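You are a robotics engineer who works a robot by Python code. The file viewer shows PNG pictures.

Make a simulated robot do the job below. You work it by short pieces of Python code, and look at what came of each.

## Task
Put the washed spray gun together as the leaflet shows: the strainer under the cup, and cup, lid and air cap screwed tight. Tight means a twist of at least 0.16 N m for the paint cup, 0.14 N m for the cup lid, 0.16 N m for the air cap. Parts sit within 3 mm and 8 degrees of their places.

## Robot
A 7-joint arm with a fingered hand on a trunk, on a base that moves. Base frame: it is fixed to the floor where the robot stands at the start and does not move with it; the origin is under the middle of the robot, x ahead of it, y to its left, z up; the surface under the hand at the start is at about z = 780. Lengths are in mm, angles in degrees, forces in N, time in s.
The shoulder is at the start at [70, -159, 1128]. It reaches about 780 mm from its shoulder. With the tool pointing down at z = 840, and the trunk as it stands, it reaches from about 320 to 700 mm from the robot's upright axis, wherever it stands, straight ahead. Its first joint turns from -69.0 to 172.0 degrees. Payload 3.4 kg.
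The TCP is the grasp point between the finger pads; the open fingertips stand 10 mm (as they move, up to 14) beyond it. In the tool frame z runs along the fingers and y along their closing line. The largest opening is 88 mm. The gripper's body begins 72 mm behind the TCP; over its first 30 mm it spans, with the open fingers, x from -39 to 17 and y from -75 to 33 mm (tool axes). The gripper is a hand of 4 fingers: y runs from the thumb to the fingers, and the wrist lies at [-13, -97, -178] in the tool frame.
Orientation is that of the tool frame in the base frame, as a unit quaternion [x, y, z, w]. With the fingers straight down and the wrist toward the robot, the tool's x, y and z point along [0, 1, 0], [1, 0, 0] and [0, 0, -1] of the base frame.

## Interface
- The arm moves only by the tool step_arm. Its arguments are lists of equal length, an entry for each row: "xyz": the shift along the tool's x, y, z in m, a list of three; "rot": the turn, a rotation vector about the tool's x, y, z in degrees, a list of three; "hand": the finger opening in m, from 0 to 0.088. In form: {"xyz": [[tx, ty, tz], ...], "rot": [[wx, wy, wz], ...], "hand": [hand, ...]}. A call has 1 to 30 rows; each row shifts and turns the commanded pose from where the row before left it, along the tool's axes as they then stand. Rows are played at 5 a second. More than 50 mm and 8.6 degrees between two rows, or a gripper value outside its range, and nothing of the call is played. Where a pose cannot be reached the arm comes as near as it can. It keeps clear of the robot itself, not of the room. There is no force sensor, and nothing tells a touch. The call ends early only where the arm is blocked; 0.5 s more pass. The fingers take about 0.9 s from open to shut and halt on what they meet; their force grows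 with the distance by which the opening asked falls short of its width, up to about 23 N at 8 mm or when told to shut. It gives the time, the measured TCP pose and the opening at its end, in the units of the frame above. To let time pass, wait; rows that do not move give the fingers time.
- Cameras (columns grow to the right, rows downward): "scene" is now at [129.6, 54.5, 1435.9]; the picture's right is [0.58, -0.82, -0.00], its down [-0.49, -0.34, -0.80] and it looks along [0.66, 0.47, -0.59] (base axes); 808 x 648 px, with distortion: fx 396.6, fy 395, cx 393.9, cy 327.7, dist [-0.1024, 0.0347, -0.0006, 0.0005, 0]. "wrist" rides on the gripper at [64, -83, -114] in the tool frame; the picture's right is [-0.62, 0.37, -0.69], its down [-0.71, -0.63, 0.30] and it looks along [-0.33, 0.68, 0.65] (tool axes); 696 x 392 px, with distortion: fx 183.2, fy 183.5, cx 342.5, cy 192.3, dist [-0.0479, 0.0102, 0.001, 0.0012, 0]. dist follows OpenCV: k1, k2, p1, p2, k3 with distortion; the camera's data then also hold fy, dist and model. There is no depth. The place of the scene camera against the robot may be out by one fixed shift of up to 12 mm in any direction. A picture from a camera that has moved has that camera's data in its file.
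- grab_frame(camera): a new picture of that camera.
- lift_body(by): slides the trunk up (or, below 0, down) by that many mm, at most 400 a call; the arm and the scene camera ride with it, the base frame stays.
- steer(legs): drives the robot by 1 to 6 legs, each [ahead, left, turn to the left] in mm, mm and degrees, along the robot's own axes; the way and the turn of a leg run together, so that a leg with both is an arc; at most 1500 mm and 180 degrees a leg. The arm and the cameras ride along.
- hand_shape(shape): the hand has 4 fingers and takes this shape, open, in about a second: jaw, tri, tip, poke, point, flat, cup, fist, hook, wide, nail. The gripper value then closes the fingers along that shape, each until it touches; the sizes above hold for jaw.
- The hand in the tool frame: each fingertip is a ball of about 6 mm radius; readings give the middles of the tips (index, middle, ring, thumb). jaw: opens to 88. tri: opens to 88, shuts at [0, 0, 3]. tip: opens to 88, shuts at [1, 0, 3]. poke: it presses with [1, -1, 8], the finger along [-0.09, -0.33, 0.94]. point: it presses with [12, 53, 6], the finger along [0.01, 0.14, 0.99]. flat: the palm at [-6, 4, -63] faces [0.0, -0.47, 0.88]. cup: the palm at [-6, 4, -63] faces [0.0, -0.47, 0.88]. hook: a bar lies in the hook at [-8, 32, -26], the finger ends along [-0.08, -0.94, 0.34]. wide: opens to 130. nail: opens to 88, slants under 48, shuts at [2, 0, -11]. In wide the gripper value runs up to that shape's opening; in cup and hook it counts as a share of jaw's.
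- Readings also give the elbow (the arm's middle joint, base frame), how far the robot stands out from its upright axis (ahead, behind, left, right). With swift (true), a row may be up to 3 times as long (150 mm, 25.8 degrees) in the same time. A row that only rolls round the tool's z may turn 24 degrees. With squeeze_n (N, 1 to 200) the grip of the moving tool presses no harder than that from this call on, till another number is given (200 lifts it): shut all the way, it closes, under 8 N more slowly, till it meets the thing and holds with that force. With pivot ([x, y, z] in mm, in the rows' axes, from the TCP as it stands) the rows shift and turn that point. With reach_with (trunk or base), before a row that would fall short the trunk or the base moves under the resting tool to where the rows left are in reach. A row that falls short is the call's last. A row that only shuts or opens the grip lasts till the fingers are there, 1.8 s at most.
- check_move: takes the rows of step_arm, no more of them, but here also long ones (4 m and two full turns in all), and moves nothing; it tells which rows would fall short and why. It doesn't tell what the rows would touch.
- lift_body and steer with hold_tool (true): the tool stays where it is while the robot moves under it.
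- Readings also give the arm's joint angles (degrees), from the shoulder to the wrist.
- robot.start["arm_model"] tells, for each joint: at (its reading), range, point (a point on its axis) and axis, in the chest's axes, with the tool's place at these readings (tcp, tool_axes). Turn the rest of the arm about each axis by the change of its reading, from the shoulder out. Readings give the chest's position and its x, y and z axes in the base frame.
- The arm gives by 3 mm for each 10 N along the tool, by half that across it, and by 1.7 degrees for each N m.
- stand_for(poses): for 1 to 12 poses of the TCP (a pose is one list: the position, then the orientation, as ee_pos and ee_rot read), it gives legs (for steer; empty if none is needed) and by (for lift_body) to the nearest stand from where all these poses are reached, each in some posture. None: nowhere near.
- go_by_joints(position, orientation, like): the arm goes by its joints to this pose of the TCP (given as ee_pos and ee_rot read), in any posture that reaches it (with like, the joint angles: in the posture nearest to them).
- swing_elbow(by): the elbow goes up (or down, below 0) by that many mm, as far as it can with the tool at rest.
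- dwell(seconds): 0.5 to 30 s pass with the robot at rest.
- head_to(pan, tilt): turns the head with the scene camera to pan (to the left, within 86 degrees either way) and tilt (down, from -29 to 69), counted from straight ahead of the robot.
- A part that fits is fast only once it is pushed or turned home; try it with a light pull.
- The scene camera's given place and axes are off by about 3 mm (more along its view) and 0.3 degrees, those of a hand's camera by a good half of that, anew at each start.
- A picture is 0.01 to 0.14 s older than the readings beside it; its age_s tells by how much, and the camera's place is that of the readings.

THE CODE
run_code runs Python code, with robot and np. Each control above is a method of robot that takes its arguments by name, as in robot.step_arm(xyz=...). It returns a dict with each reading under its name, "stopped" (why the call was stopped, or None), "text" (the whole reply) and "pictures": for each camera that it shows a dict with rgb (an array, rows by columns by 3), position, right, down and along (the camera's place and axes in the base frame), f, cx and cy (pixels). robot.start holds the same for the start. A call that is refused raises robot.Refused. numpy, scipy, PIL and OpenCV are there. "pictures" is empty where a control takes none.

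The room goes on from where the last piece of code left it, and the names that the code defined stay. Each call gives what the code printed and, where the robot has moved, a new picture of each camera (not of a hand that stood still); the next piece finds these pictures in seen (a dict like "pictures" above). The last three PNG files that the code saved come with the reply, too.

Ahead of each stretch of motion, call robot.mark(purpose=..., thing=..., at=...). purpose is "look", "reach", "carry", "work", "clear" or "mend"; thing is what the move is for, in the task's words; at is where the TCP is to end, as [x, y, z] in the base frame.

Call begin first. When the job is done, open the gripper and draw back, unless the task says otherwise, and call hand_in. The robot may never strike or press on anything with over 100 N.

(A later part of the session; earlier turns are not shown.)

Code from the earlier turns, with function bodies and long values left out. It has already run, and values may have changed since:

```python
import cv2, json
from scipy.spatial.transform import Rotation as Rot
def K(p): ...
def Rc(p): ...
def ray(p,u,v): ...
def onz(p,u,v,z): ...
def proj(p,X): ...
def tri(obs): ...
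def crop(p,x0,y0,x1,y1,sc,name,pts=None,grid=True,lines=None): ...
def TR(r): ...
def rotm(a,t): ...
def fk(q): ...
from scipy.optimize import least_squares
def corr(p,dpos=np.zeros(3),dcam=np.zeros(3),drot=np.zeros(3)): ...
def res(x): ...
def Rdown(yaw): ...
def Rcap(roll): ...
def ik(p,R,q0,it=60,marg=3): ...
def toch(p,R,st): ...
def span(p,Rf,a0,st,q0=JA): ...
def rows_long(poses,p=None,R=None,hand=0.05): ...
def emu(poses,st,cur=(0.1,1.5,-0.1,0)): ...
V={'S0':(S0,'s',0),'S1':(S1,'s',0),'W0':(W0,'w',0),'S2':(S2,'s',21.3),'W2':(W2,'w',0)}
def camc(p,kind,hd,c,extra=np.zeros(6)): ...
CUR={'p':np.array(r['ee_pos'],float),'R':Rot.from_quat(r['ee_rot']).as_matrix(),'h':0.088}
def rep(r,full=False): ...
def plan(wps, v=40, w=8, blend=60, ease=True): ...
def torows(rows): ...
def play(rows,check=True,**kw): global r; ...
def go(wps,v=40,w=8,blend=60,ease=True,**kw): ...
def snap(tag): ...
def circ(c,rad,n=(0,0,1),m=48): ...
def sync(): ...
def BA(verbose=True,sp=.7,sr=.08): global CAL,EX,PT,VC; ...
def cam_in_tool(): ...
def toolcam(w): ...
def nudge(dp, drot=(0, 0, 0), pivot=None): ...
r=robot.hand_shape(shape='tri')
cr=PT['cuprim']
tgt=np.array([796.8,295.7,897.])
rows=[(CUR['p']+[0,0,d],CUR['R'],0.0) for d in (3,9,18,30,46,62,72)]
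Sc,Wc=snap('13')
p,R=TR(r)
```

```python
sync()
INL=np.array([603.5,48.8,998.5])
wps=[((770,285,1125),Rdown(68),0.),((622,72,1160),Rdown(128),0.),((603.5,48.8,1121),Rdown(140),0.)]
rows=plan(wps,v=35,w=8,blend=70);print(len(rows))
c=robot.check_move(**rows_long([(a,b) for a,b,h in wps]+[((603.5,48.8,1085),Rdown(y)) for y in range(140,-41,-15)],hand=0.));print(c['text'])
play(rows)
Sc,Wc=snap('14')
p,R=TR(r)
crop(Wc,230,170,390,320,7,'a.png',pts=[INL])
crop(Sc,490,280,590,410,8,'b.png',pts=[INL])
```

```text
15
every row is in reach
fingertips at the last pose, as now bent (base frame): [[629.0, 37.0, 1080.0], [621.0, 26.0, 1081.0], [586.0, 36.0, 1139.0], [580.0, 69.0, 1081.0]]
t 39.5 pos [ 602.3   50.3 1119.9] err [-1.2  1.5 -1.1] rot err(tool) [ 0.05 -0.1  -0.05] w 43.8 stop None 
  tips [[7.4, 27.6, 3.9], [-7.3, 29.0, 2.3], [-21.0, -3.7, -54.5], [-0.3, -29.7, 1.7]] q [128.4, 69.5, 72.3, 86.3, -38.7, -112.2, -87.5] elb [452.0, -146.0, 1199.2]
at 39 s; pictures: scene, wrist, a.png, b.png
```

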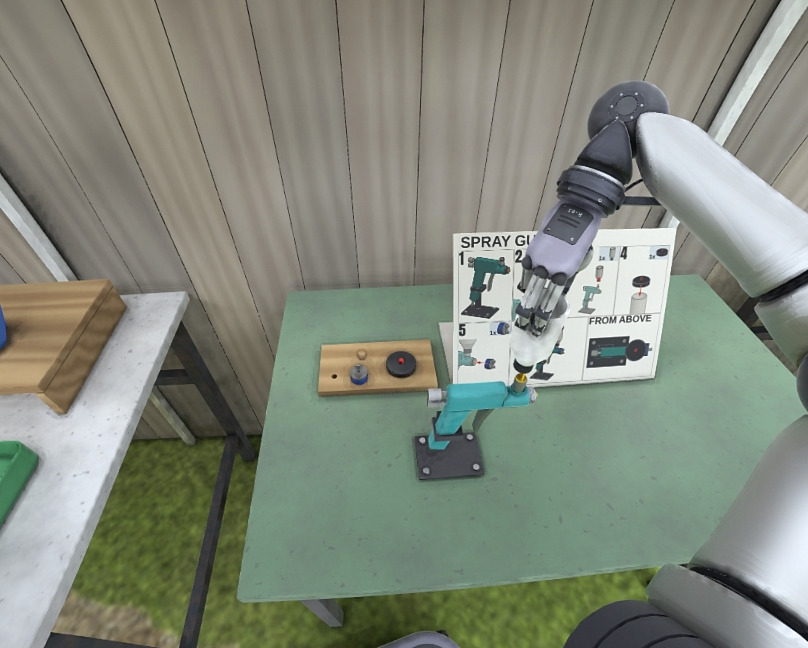

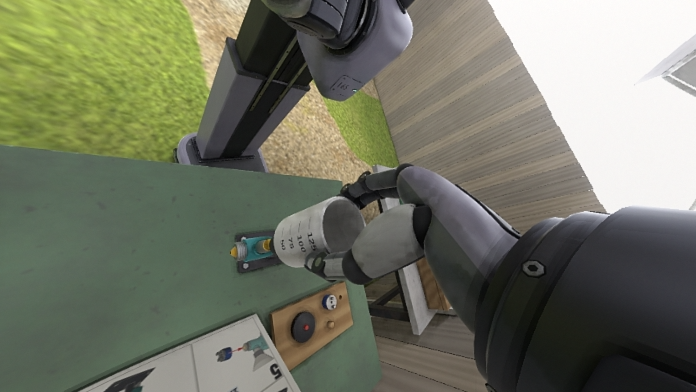

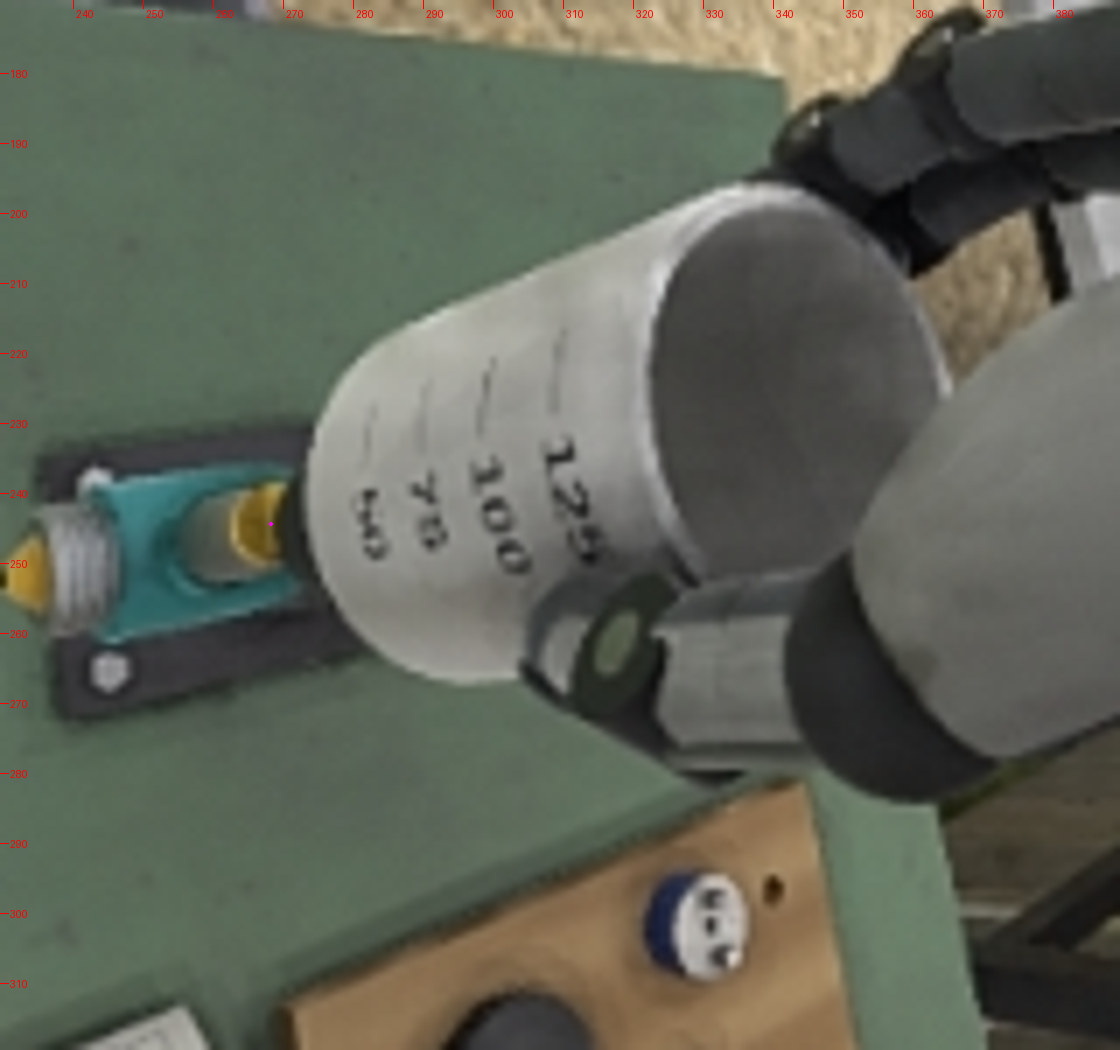

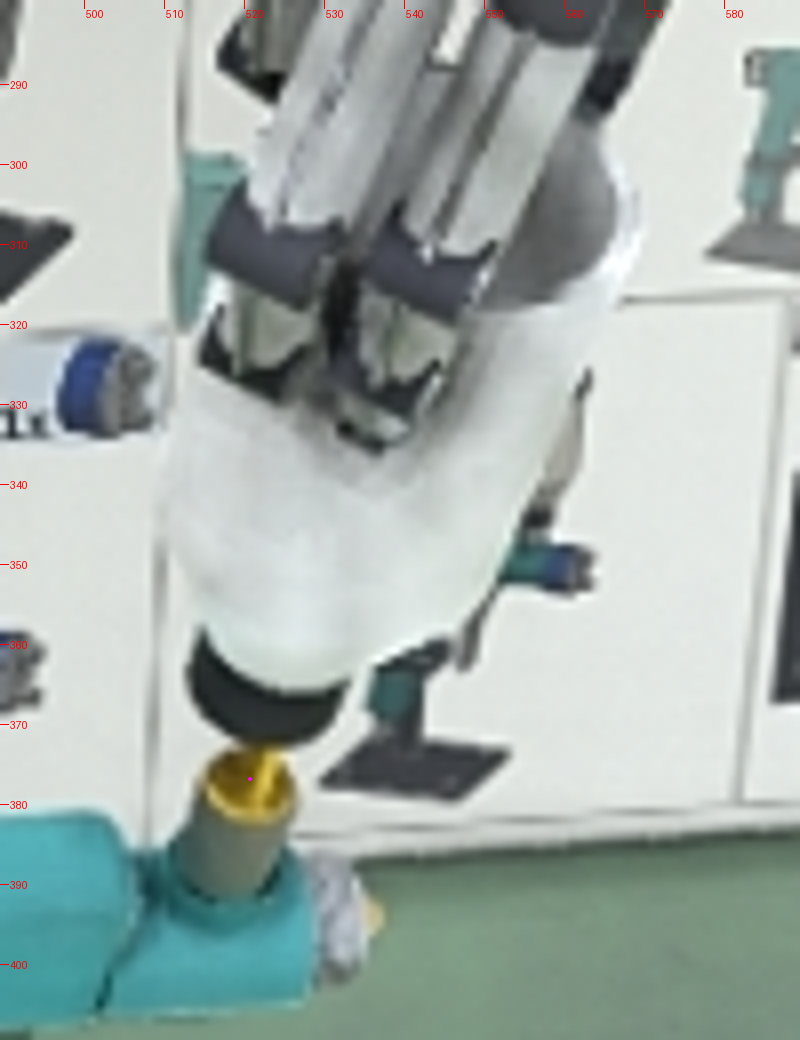

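```python
from scipy.ndimage import map_coordinates,gaussian_filter
def snap_edges(cam,q,nrm,rng=2.0,chan=None,sign=0):
    im=cam['rgb'].astype(float);t=np.arange(-rng-1,rng+1.001,.125);out=[];st=[]
    for a,n in zip(q,nrm):
        xs=a[0]+t*n[0];ys=a[1]+t*n[1]
        v=np.stack([map_coordinates(im[...,c],[ys,xs],order=1) for c in range(3)],1)
        g=(v[8:]-v[:-8]);tt=(t[8:]+t[:-8])/2
        g=np.linalg.norm(g,axis=1) if chan is None else np.maximum(g@np.array(chan,float),0)
        i=np.argmax(g);w=np.where(np.abs(tt-tt[i])<=1.0,np.maximum(g-.4*g[i],0),0)
        out.append(a+n*(w@tt/max(w.sum(),1e-9)));st.append(g[i])
    return np.array(out),np.array(st)
def arc(cam,c,rad,n,a0,a1,m=25):
    # part of a circle whose outward image normal lies between image angles a0..a1 (deg, 0=right, 90=down)
    q=proj(cam,circ(c,rad,n,144))[:-1];tg=np.roll(q,-1,0)-np.roll(q,1,0);nr=np.c_[tg[:,1],-tg[:,0]];nr/=np.linalg.norm(nr,axis=1)[:,None]
    if ((q-q.mean(0))*nr).sum()<0:nr=-nr
    an=np.degrees(np.arctan2(nr[:,1],nr[:,0]));k=np.where((an-a0)%360<=(a1-a0))[0];k=k[::max(1,len(k)//m)]
    return q[k],nr[k]
def cdist(cam,c,rad,n,E):
    o=np.array(cam['position']);q=proj(cam,circ(c,rad,n,180));a=q[:-1];b=q[1:];ab=b-a
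    t=np.clip(((E[:,None]-a)*ab).sum(2)/(ab*ab).sum(1),0,1);d=E[:,None]-(a+t[...,None]*ab);dn=np.linalg.norm(d,axis=2);i=dn.argmin(1);j=np.arange(len(E))
    return dn[j,i]*np.sign((d[j,i]*(E-a.mean(0))).sum(1))
def fitcirc(views,c,rad,n=(0,0,1),rs=1.0,zs=5.,rng=2.0,it=3):
    c0=np.array(c,float);x=np.r_[c,rad]
    for k in range(it):
        Es=[snap_edges(cam,*arc(cam,x[:3],x[3],n,a0,a1),rng if k==0 else 1.3,ch)[0] for cam,a0,a1,ch in views]
        f=lambda x:np.r_[np.concatenate([cdist(v[0],x[:3],x[3],n,E) for v,E in zip(views,Es)])/.5,(x[3]-rad)/rs,(x[:3]-c0)/zs]
        so=least_squares(f,x,loss='soft_l1');x=so.x
    return x,np.sqrt(np.mean(so.fun[:-4]**2))*.5
Sc14,Wc14=Sc,Wc
nk,e=fitcirc([(Sc,10,170,(1,1,1)),(Wc,125,215,None)],[602.5,50.3,1021],12.5);print(nk,e)
co,e=fitcirc([(Sc,0,200,(-1,-1,1)),(Wc,100,260,(-1,-1,1))],INL+[0,0,1],7.3);print(co,e)
crop(Wc,245,225,300,270,18,'a.png',lines=[circ(nk[:3],nk[3]),circ(co[:3],co[3])])
crop(Sc,500,345,550,400,18,'b.png',lines=[circ(nk[:3],nk[3]),circ(co[:3],co[3])])
print(nk[:3]-co[:3])
```

```text
[ 605.31   51.87 1020.53   12.11] 0.2849595650679755
[603.25  48.75 995.39   6.72] 0.4557123746933632
[ 2.06  3.12 25.14]
at 39 s; pictures: a.png, b.png
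```

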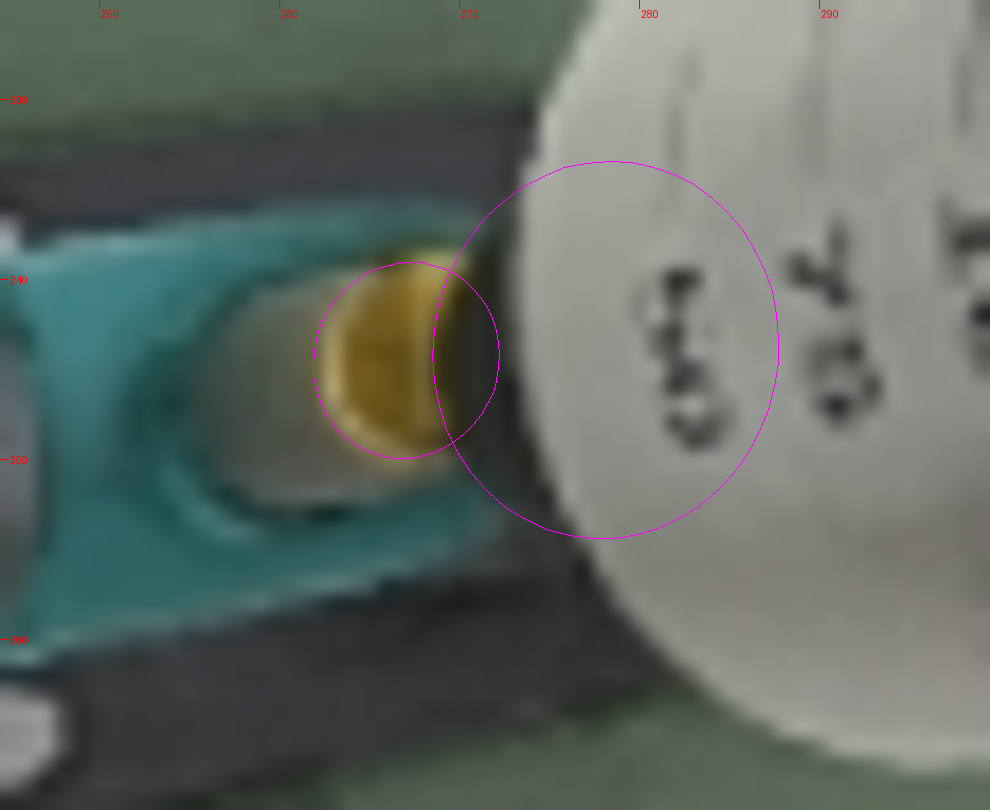

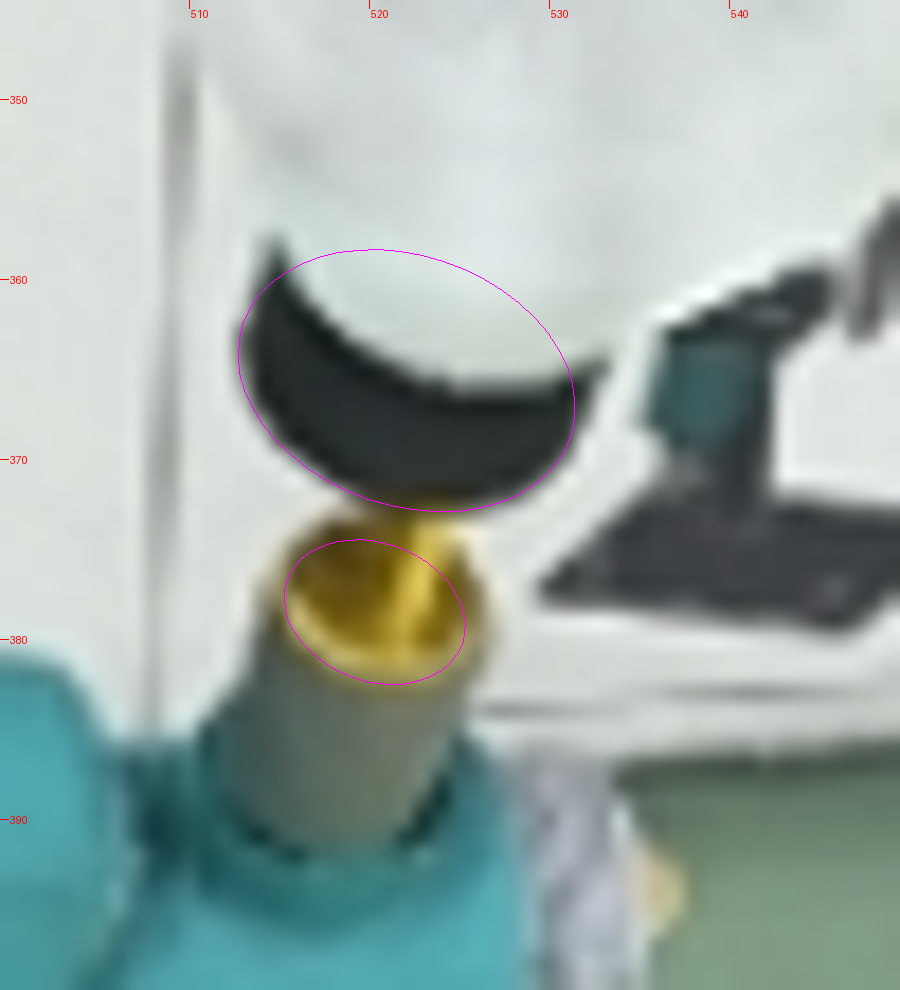

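```python
def scam_in_tool(Sc_,Wc_,Tc):
    # scene camera expressed in the tool frame, via the wrist camera's pose
    Rw=Rc(Wc_)@Rc(Tc).T;pw=np.array(Wc_['position'])-Rw@np.array(Tc['position'])
    q=dict(Sc_);q['position']=Rw.T@(np.array(Sc_['position'])-pw);q['right'],q['down'],q['along']=(Rw.T@Rc(Sc_)).T
    return q,pw,Rw
def meanpose(tag):
    rr=globals()['R_'+tag];w=globals()['W'+tag];c,Rm,_=cam_in_tool()
    p,R=TR(rr);R2=Rc(w)@Rm.T;Rm_=Rot.from_matrix([R,R2]).mean().as_matrix();p2=np.array(w['position'])-Rm_@c
    return (p+p2)/2,Rm_
def intool(cam,pose):
    q=dict(cam);q['position']=pose[1].T@(np.array(cam['position'])-pose[0]);q['right'],q['down'],q['along']=(pose[1].T@Rc(cam)).T;return q
def side(cam,c0,c1,rad,sg,ts):
    n=(c1-c0)/np.linalg.norm(c1-c0);o=np.array(cam['position'])-c0;o=o-n*(o@n);D=np.linalg.norm(o);u=o/D;w=np.cross(n,u)
    e=rad*(u*rad/D+sg*w*np.sqrt(1-(rad/D)**2));Pq=np.array([c0+(c1-c0)*t for t in ts]);q=proj(cam,Pq+e)
    tg=q[-1]-q[0];nr=np.array([tg[1],-tg[0]])/np.linalg.norm(tg)
    if nr@(q[0]-proj(cam,Pq[0])[0])<0:nr=-nr
    return q,np.tile(nr,(len(q),1))
print(cam_in_tool()[2].std(0),cam_in_tool()[0])
T13,T14=toolcam(W13),toolcam(W14)
ST13=intool(camc(S13,'s',21.3,CAL),meanpose('13'));ST14=intool(Sc14,meanpose('14'))
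def cupm(x):
    top=np.array([x[0],x[1],x[2]]);n=np.array([x[3],x[4],1.]);n/=np.linalg.norm(n);return top,n,x[5],x[6],x[7],x[8],x[9]
def feats(x):
    top,n,Ro,Ri,Lc,Lt,Rn=cupm(x);F=[]
    F+=[('c',T14,top,Ri,150,235),('c',T14,top,Ro,265,350),('c',T14,top+n*Lc,Ro,95,230),('c',T13,top+n*Lt,Rn,130,215),('c',ST13,top+n*Lt,Rn,10,170),('c',ST14,top+n*Lt,Rn,20,180)]
    F+=[('s',T14,top,top+n*Lc,Ro,SG,np.linspace(.1,.9,15)),('s',ST13,top,top+n*Lc,Ro,1,np.linspace(.55,.9,8)),('s',ST13,top,top+n*Lc,Ro,-1,np.linspace(.55,.9,8))]
    return F,n
def fit_model(feats,x,prior,it=3,rng=2.5):
    x0=x.copy()
    for k in range(it):
        F,n=feats(x);Es=[]
        for f in F:
            q,nr=arc(f[1],f[2],f[3],n,f[4],f[5]) if f[0]=='c' else side(*f[1:])
            Es.append(snap_edges(f[1],q,nr,rng if k==0 else 1.2)[0])
        def fn(x):
            F,n=feats(x);o=[]
            for f,E in zip(F,Es):
                if f[0]=='c':o.append(cdist(f[1],f[2],f[3],n,E))
                else:
                    q,nr=side(*f[1:]);o.append(((E-q)*nr).sum(1))
            return np.r_[np.concatenate(o)/.5,(x-x0)/prior]
        so=least_squares(fn,x,loss='soft_l1');x=so.x
    print('rms',np.sqrt(np.mean(so.fun[:-len(x)]**2))*.5,'sd',np.sqrt(np.diag(np.linalg.inv(so.jac.T@so.jac))))
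    return x
x=np.array([-1,-.5,-14.5,0,0,25,23,68,114,12.])
SG=1 if side(T14,np.array([0,0,-14.]),np.array([0,0,50.]),25,1,[0,1])[0][0][1]<225 else -1
x=fit_model(feats,x,np.array([3,3,3,.05,.05,1,1,5,3,1]));print(x,x[3:5]*57.3);XCUP=x
top,n,Ro,Ri,Lc,Lt,Rn=cupm(x);print('neck',top+n*Lt)
L=[circ(top,Ro,n),circ(top,Ri,n),circ(top+n*Lc,Ro,n),circ(top+n*Lt,Rn,n)]
crop(T14,250,180,380,290,8,'a.png',lines=L);crop(ST13,325,270,385,345,12,'b.png',lines=L);crop(ST14,500,285,580,385,10,'c.png',lines=L)
pm,Rm=meanpose('14');print(pm,'neck world',pm+Rm@(top+n*Lt),'axis',Rm@n*57.3)
```

```text
[0.64 1.24 0.81] [  64.19  -82.76 -114.51]
rms 0.4814462597908498 sd [0.51 0.51 0.58 0.01 0.   0.21 0.37 0.56 0.8  0.31]
[ -3.77   0.27 -13.34   0.01  -0.    26.13  22.81  69.07 113.77  10.87] [ 0.64 -0.23]
neck [ -2.5   -0.19 100.42]
[ 602.9    50.03 1119.28] neck world [ 604.8    51.84 1018.87] axis [ -0.15  -0.64 -57.3 ]
at 39 s; pictures: a.png, b.png, c.png
```

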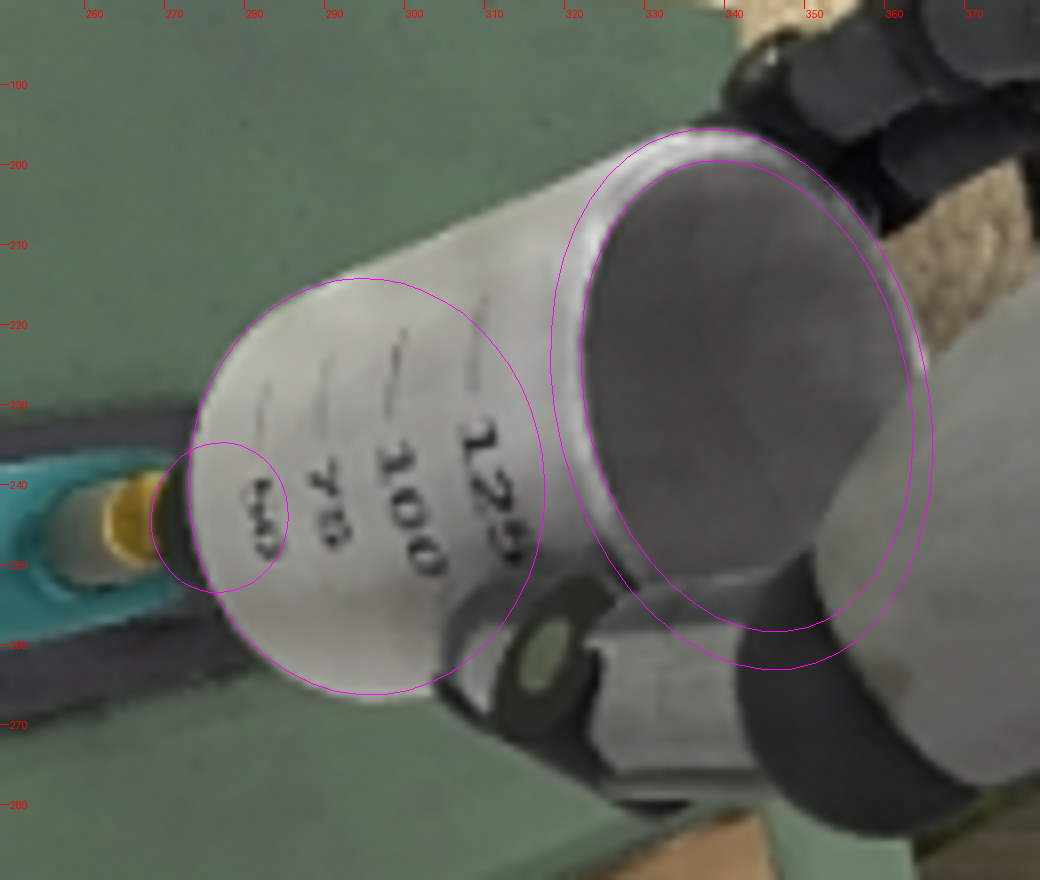

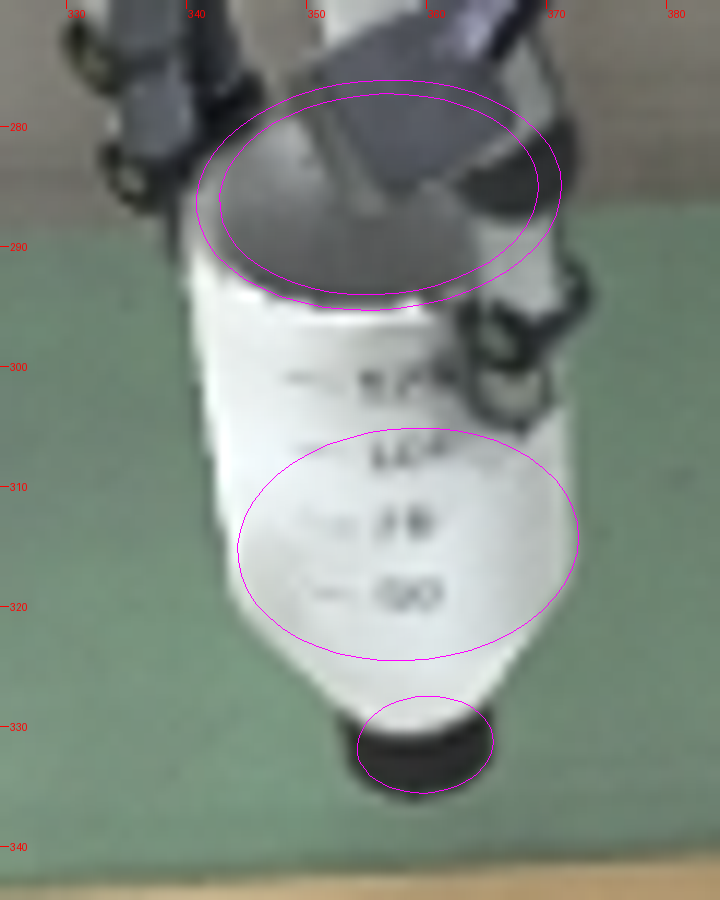

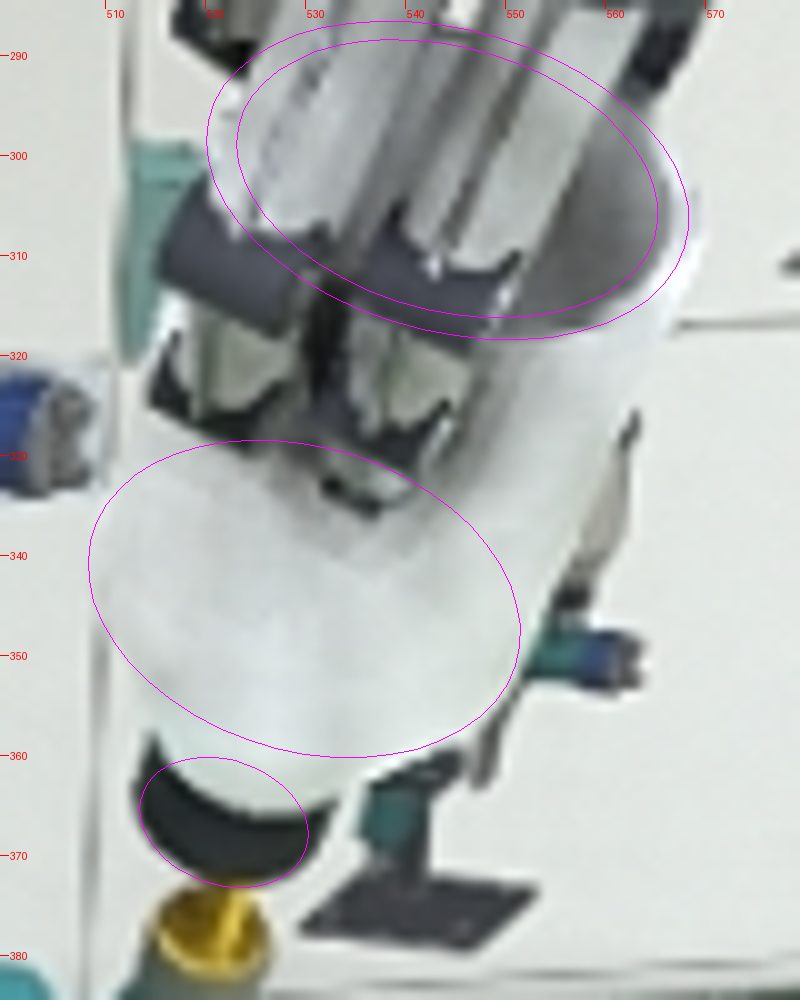

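```python
p1,R1=nudge([-1.2,-3.0,-6]);p2=p1+[0,0,-11]
go([(p1,R1,0.),(p2,R1,0.)],v=6,blend=4)
Sc,Wc=snap('15')
nk,e=fitcirc([(Sc,10,170,(1,1,1)),(Wc,125,215,None)],[603.5,48.8,1002],12,rs=.1);print(nk,e)
L=[circ(nk[:3],nk[3]),circ(INL-[0,0,21],8.3)]
crop(Wc,245,225,300,270,18,'a.png',lines=L)
crop(Sc,495,350,545,405,18,'b.png',lines=L)
```

```text
t 40.8 pos [ 602.9   46.7 1101.7] err [ 0.6  0.9 -2.3] rot err(tool) [ 0.05 -0.1  -0.05] w 43.8 stop None 
  tips [[7.4, 27.6, 3.9], [-7.3, 29.0, 2.3], [-21.0, -3.7, -54.5], [-0.3, -29.7, 1.7]] q [127.4, 71.5, 71.3, 88.5, -40.0, -110.6, -88.8] elb [447.9, -155.5, 1189.0]
[ 604.43   49.6  1003.99   12.01] 0.7669319642112206
at 41 s; pictures: scene, wrist, a.png, b.png
```

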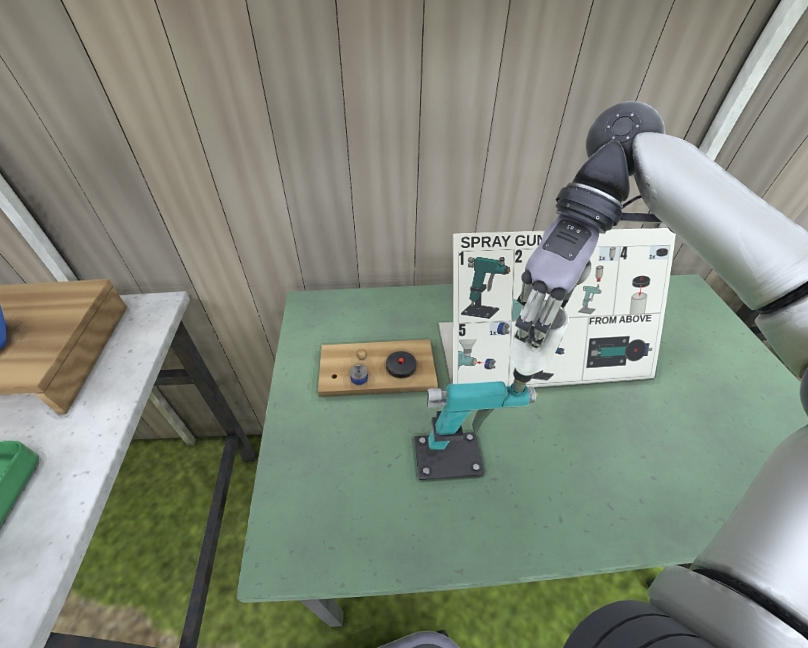

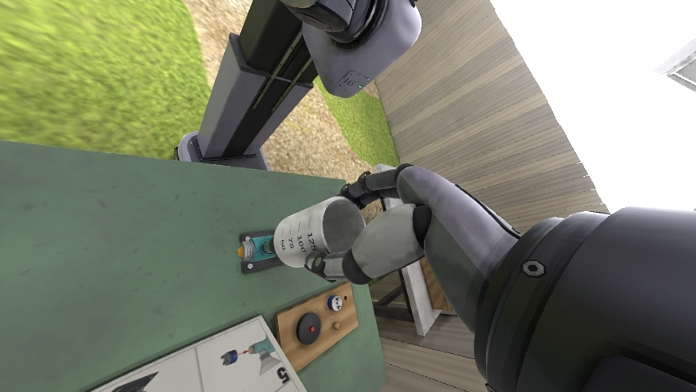

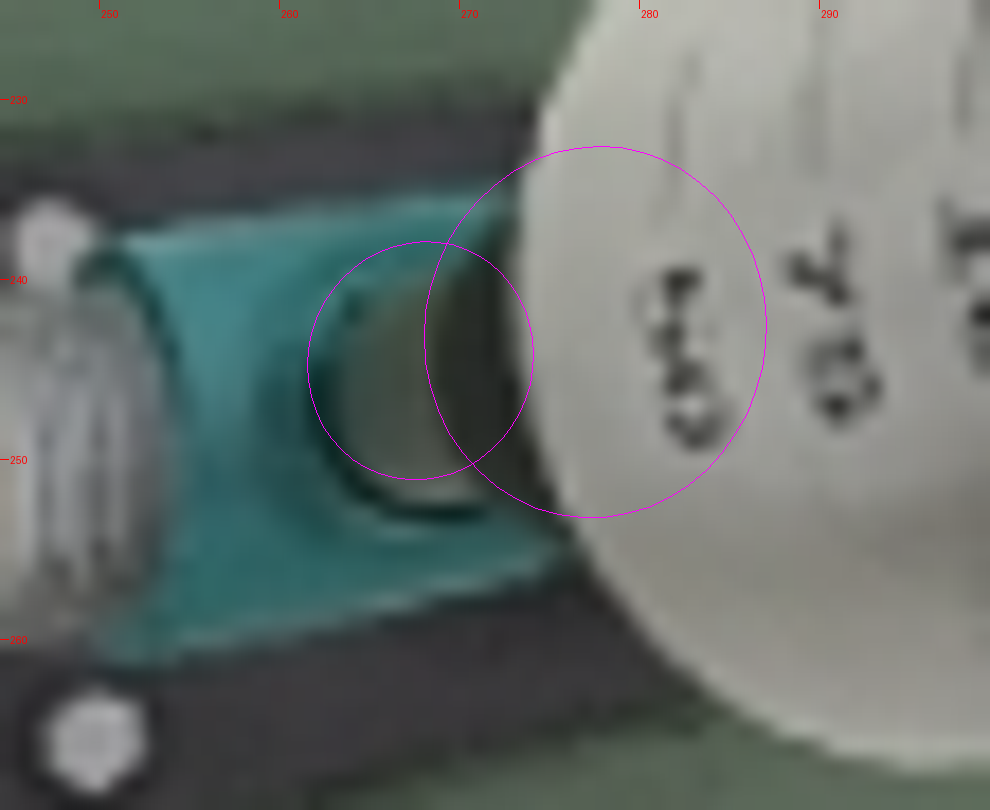

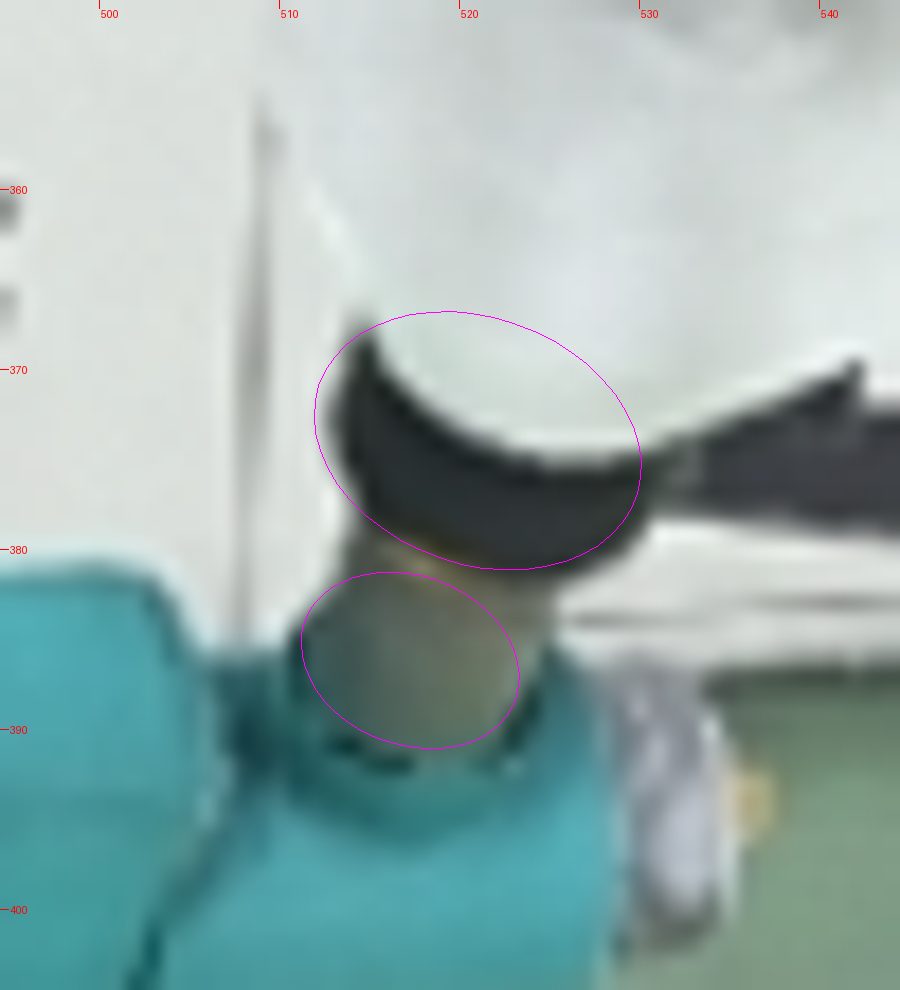

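```python
robot.mark(purpose='carry',thing='paint cup',at=[603,47,1090])
p1,R1=nudge([0.5,0.4,-11])
go([(p1,R1,0.)],v=3.5)
Sc,Wc=snap('16')
print(meanpose('15')[0],meanpose('16')[0])
crop(Wc,245,185,375,285,8,'a.png')
crop(Sc,495,350,545,405,18,'b.png')
```

```text
t 41.9 pos [ 601.8   46.5 1092.7] err [-1.   0.3 -0.3] rot err(tool) [ 0.1  -0.21 -0.05] w 43.8 stop None 
  tips [[7.4, 27.6, 3.9], [-7.3, 29.0, 2.3], [-21.0, -3.7, -54.5], [-0.3, -29.7, 1.7]] q [126.8, 72.2, 70.6, 89.5, -40.6, -109.5, -89.6] elb [446.6, -157.4, 1188.0]
[ 603.29   47.02 1102.63] [ 602.76   46.52 1092.56]
at 42 s; pictures: scene, wrist, a.png, b.png
```

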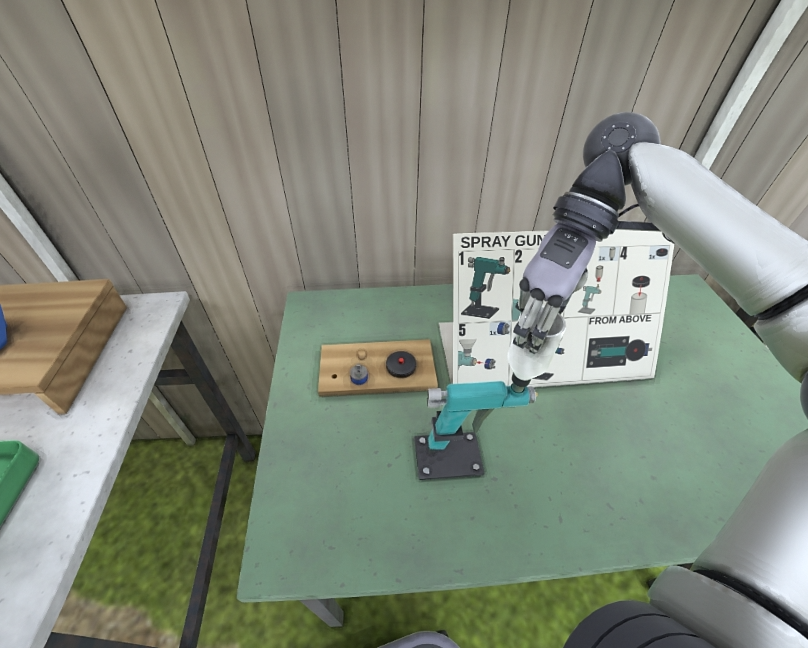

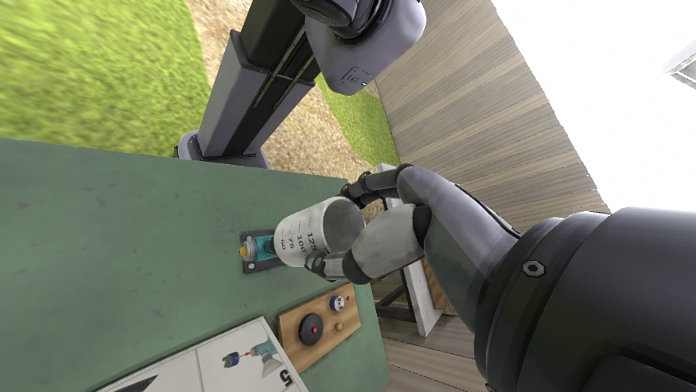

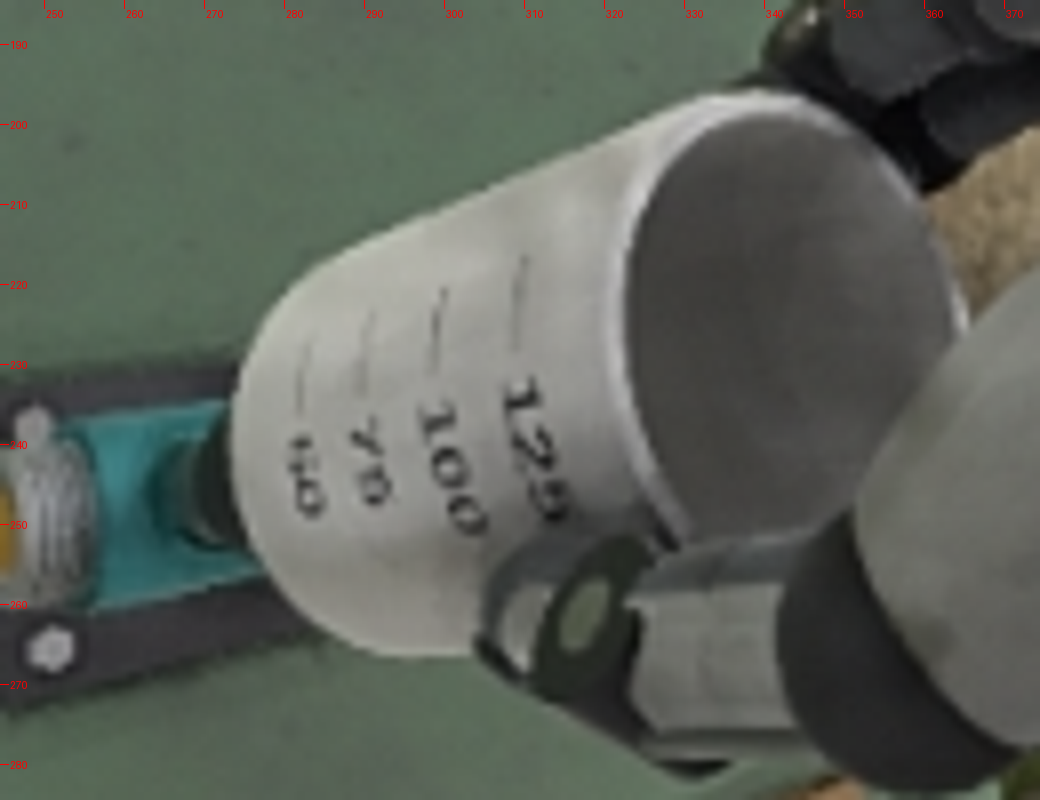

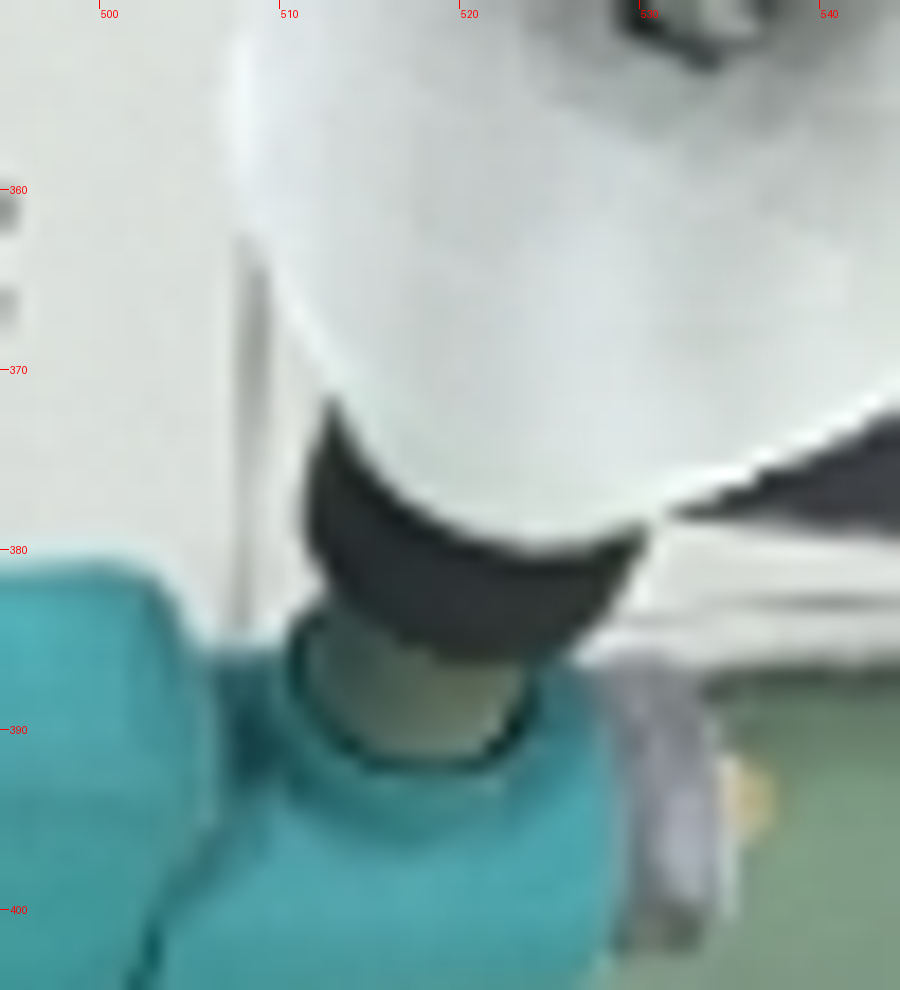

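```python
def shift(a,b,x0,y0,x1,y1,m=12):
    A=cv2.cvtColor(a['rgb'],cv2.COLOR_RGB2GRAY).astype(np.float32);B=cv2.cvtColor(b['rgb'],cv2.COLOR_RGB2GRAY).astype(np.float32)
    T=A[y0:y1,x0:x1];res=cv2.matchTemplate(B[y0-m:y1+m,x0-m:x1+m],T,cv2.TM_CCOEFF_NORMED);_,mx,_,l=cv2.minMaxLoc(res)
    Wm=np.array([[1,0,x0-m+l[0]],[0,1,y0-m+l[1]]],np.float32)
    try: cc,Wm=cv2.findTransformECC(T,B,Wm,cv2.MOTION_TRANSLATION,(3,100,1e-6),None,3)
    except Exception: cc=-1
    return np.array([Wm[0,2]-x0,Wm[1,2]-y0,cc])
print('cup in hand 15->16',shift(W15,W16,275,215,312,250),shift(W15,W16,315,200,345,245))
p1,R1=nudge([0,0,-3.5])
go([(p1,R1,0.)],v=3)
Sc,Wc=snap('17')
print(meanpose('16')[0],meanpose('17')[0])
print('cup in hand 16->17',shift(W16,W17,275,215,312,250),shift(W16,W17,315,200,345,245))
print('neck in scene',shift(S16,S17,509,370,532,383),'hand in scene',shift(S16,S17,520,280,555,335),'gun',shift(S16,S17,440,380,505,420))
crop(Wc,245,185,375,285,8,'a.png')
crop(Sc,495,350,545,405,18,'b.png')
```

```text
cup in hand 15->16 [ 0.27 -0.23  0.99] [ 0.36 -0.06  1.  ]
t 42.7 pos [ 601.2   46.8 1093. ] err [-1.6  0.6  3.5] rot err(tool) [ 0.1  -0.21 -0.05] w 44.1 stop None 
  tips [[6.6, 27.7, 3.2], [-6.4, 28.3, 4.0], [-21.0, -3.7, -54.5], [-0.3, -29.7, 1.7]] q [126.7, 72.4, 70.6, 89.7, -40.7, -109.2, -89.7] elb [444.8, -154.7, 1185.5]
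[ 602.72   46.53 1092.59] [ 601.74   46.6  1092.58]
cup in hand 16->17 [0.3  0.2  0.98] [0.58 0.33 0.99]
neck in scene [-0.08 -0.15  1.  ] hand in scene [-0.32  0.71  0.98] gun [ 0.05 -0.07  0.99]
at 43 s; pictures: scene, wrist, a.png, b.png
```

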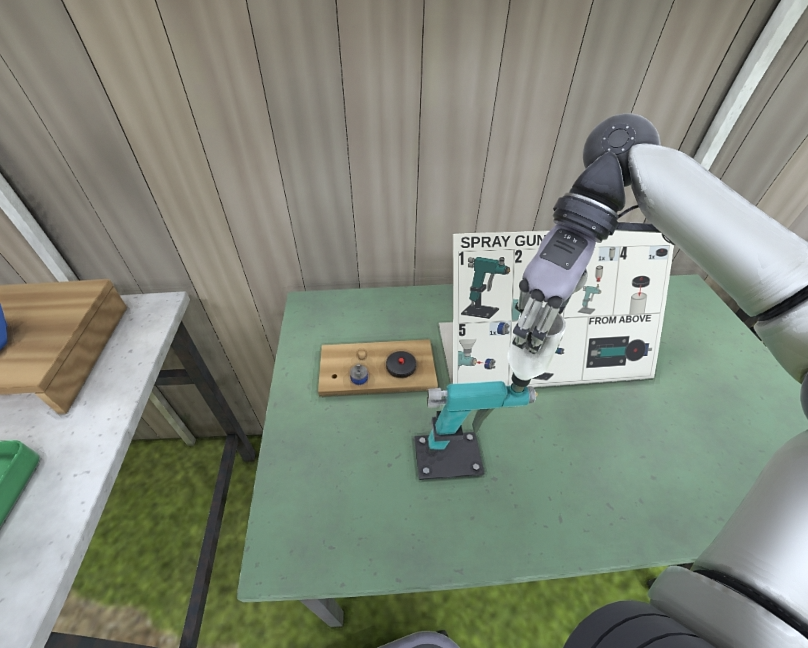

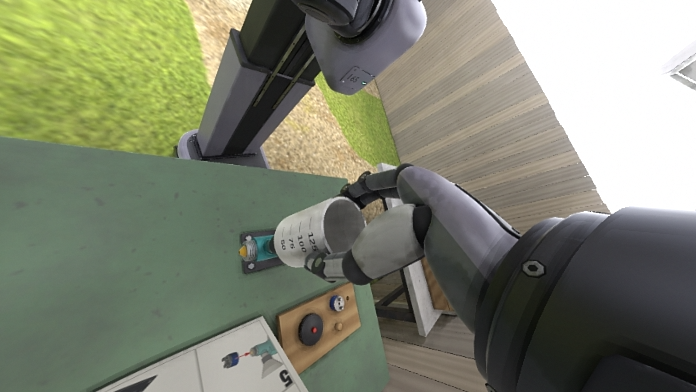

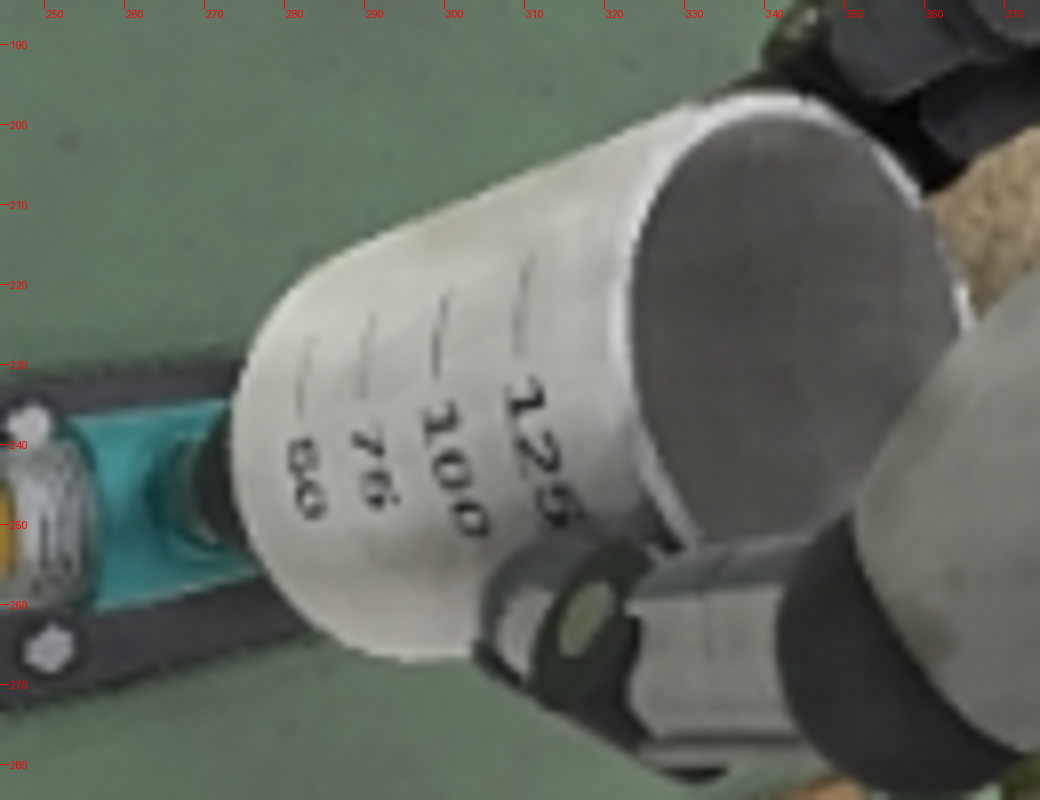

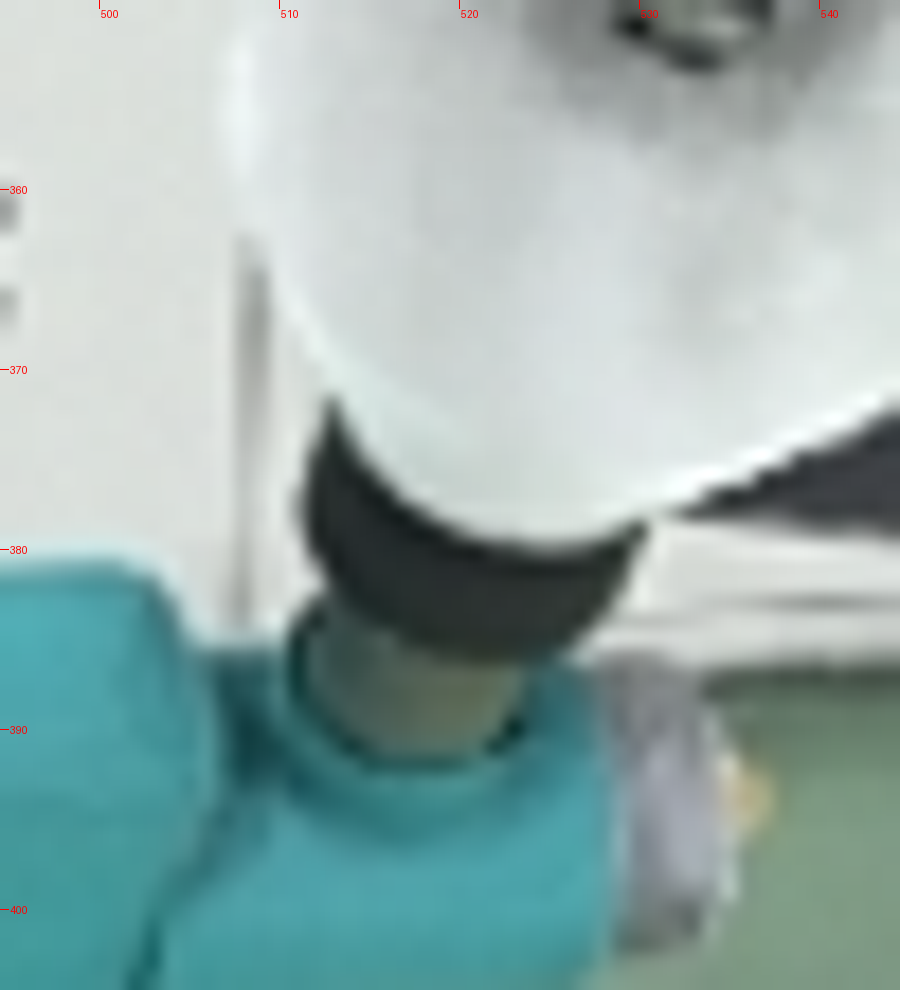

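```python
def twist(deg,piv,adv=0.,corr=(0,0,0),hand=None,step=8.3,ease=True):
    # roll about tool z (clockwise seen along the tool) through the tool point piv; adv along tool z; corr world shift
    n=1
    while True:
        wt=np.array([min(1,(k+1)*.5,(n-k)*.5) for k in range(n)]) if ease else np.ones(n)
        if wt.sum()*step>=abs(deg):break
        n+=1
    piv=np.array(piv,float);c=CUR['p']+CUR['R']@piv;out=[]
    for f in np.cumsum(wt)/wt.sum():
        R=CUR['R']@rotm([0,0,1],np.radians(deg*f));out.append((c+CUR['R'][:,2]*adv*f+np.array(corr)*f-R@piv,R,CUR['h'] if hand is None else hand))
    return out
def yaw(R):return np.degrees(np.arctan2(R[1,1],R[0,1]))
robot.mark(purpose='work',thing='paint cup',at=[603,49,1091])
PIV=(-2,0,0)
play(twist(75,PIV,adv=0))
Sc,Wc=snap('18');pm,Rm=meanpose('18');print(pm+Rm@PIV,yaw(Rm),r['chest position'])
print('cup in hand',shift(W17,W18,275,215,312,250),shift(W17,W18,315,200,345,245))
print('neck in scene',shift(S17,S18,509,370,532,383),'gun',shift(S17,S18,440,380,505,420))
crop(Wc,245,185,375,285,8,'a.png')
crop(Sc,495,350,545,405,18,'b.png')
```

```text
t 45.4 pos [ 600.5   50.6 1091. ] err [-1.77  2.02  1.5 ] rot err(tool) [-0.52 -0.24 -0.51] w 44.0 stop None 
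  tips [[6.6, 27.7, 3.2], [-6.4, 28.3, 4.0], [-21.0, -3.7, -54.5], [-0.3, -29.7, 1.7]] q [137.3, 94.5, 72.8, 116.3, -67.7, -82.5, -16.9] elb [376.6, -205.8, 1124.8]
[ 602.89   49.84 1090.88] 65.50158999386699 [140.0, 170.1, 1127.8]
cup in hand [0.56 0.57 0.9 ] [0.59 0.29 0.96]
neck in scene [-0.12 -0.12  1.  ] gun [-0.11 -0.14  0.98]
at 45 s; pictures: scene, wrist, a.png, b.png
```

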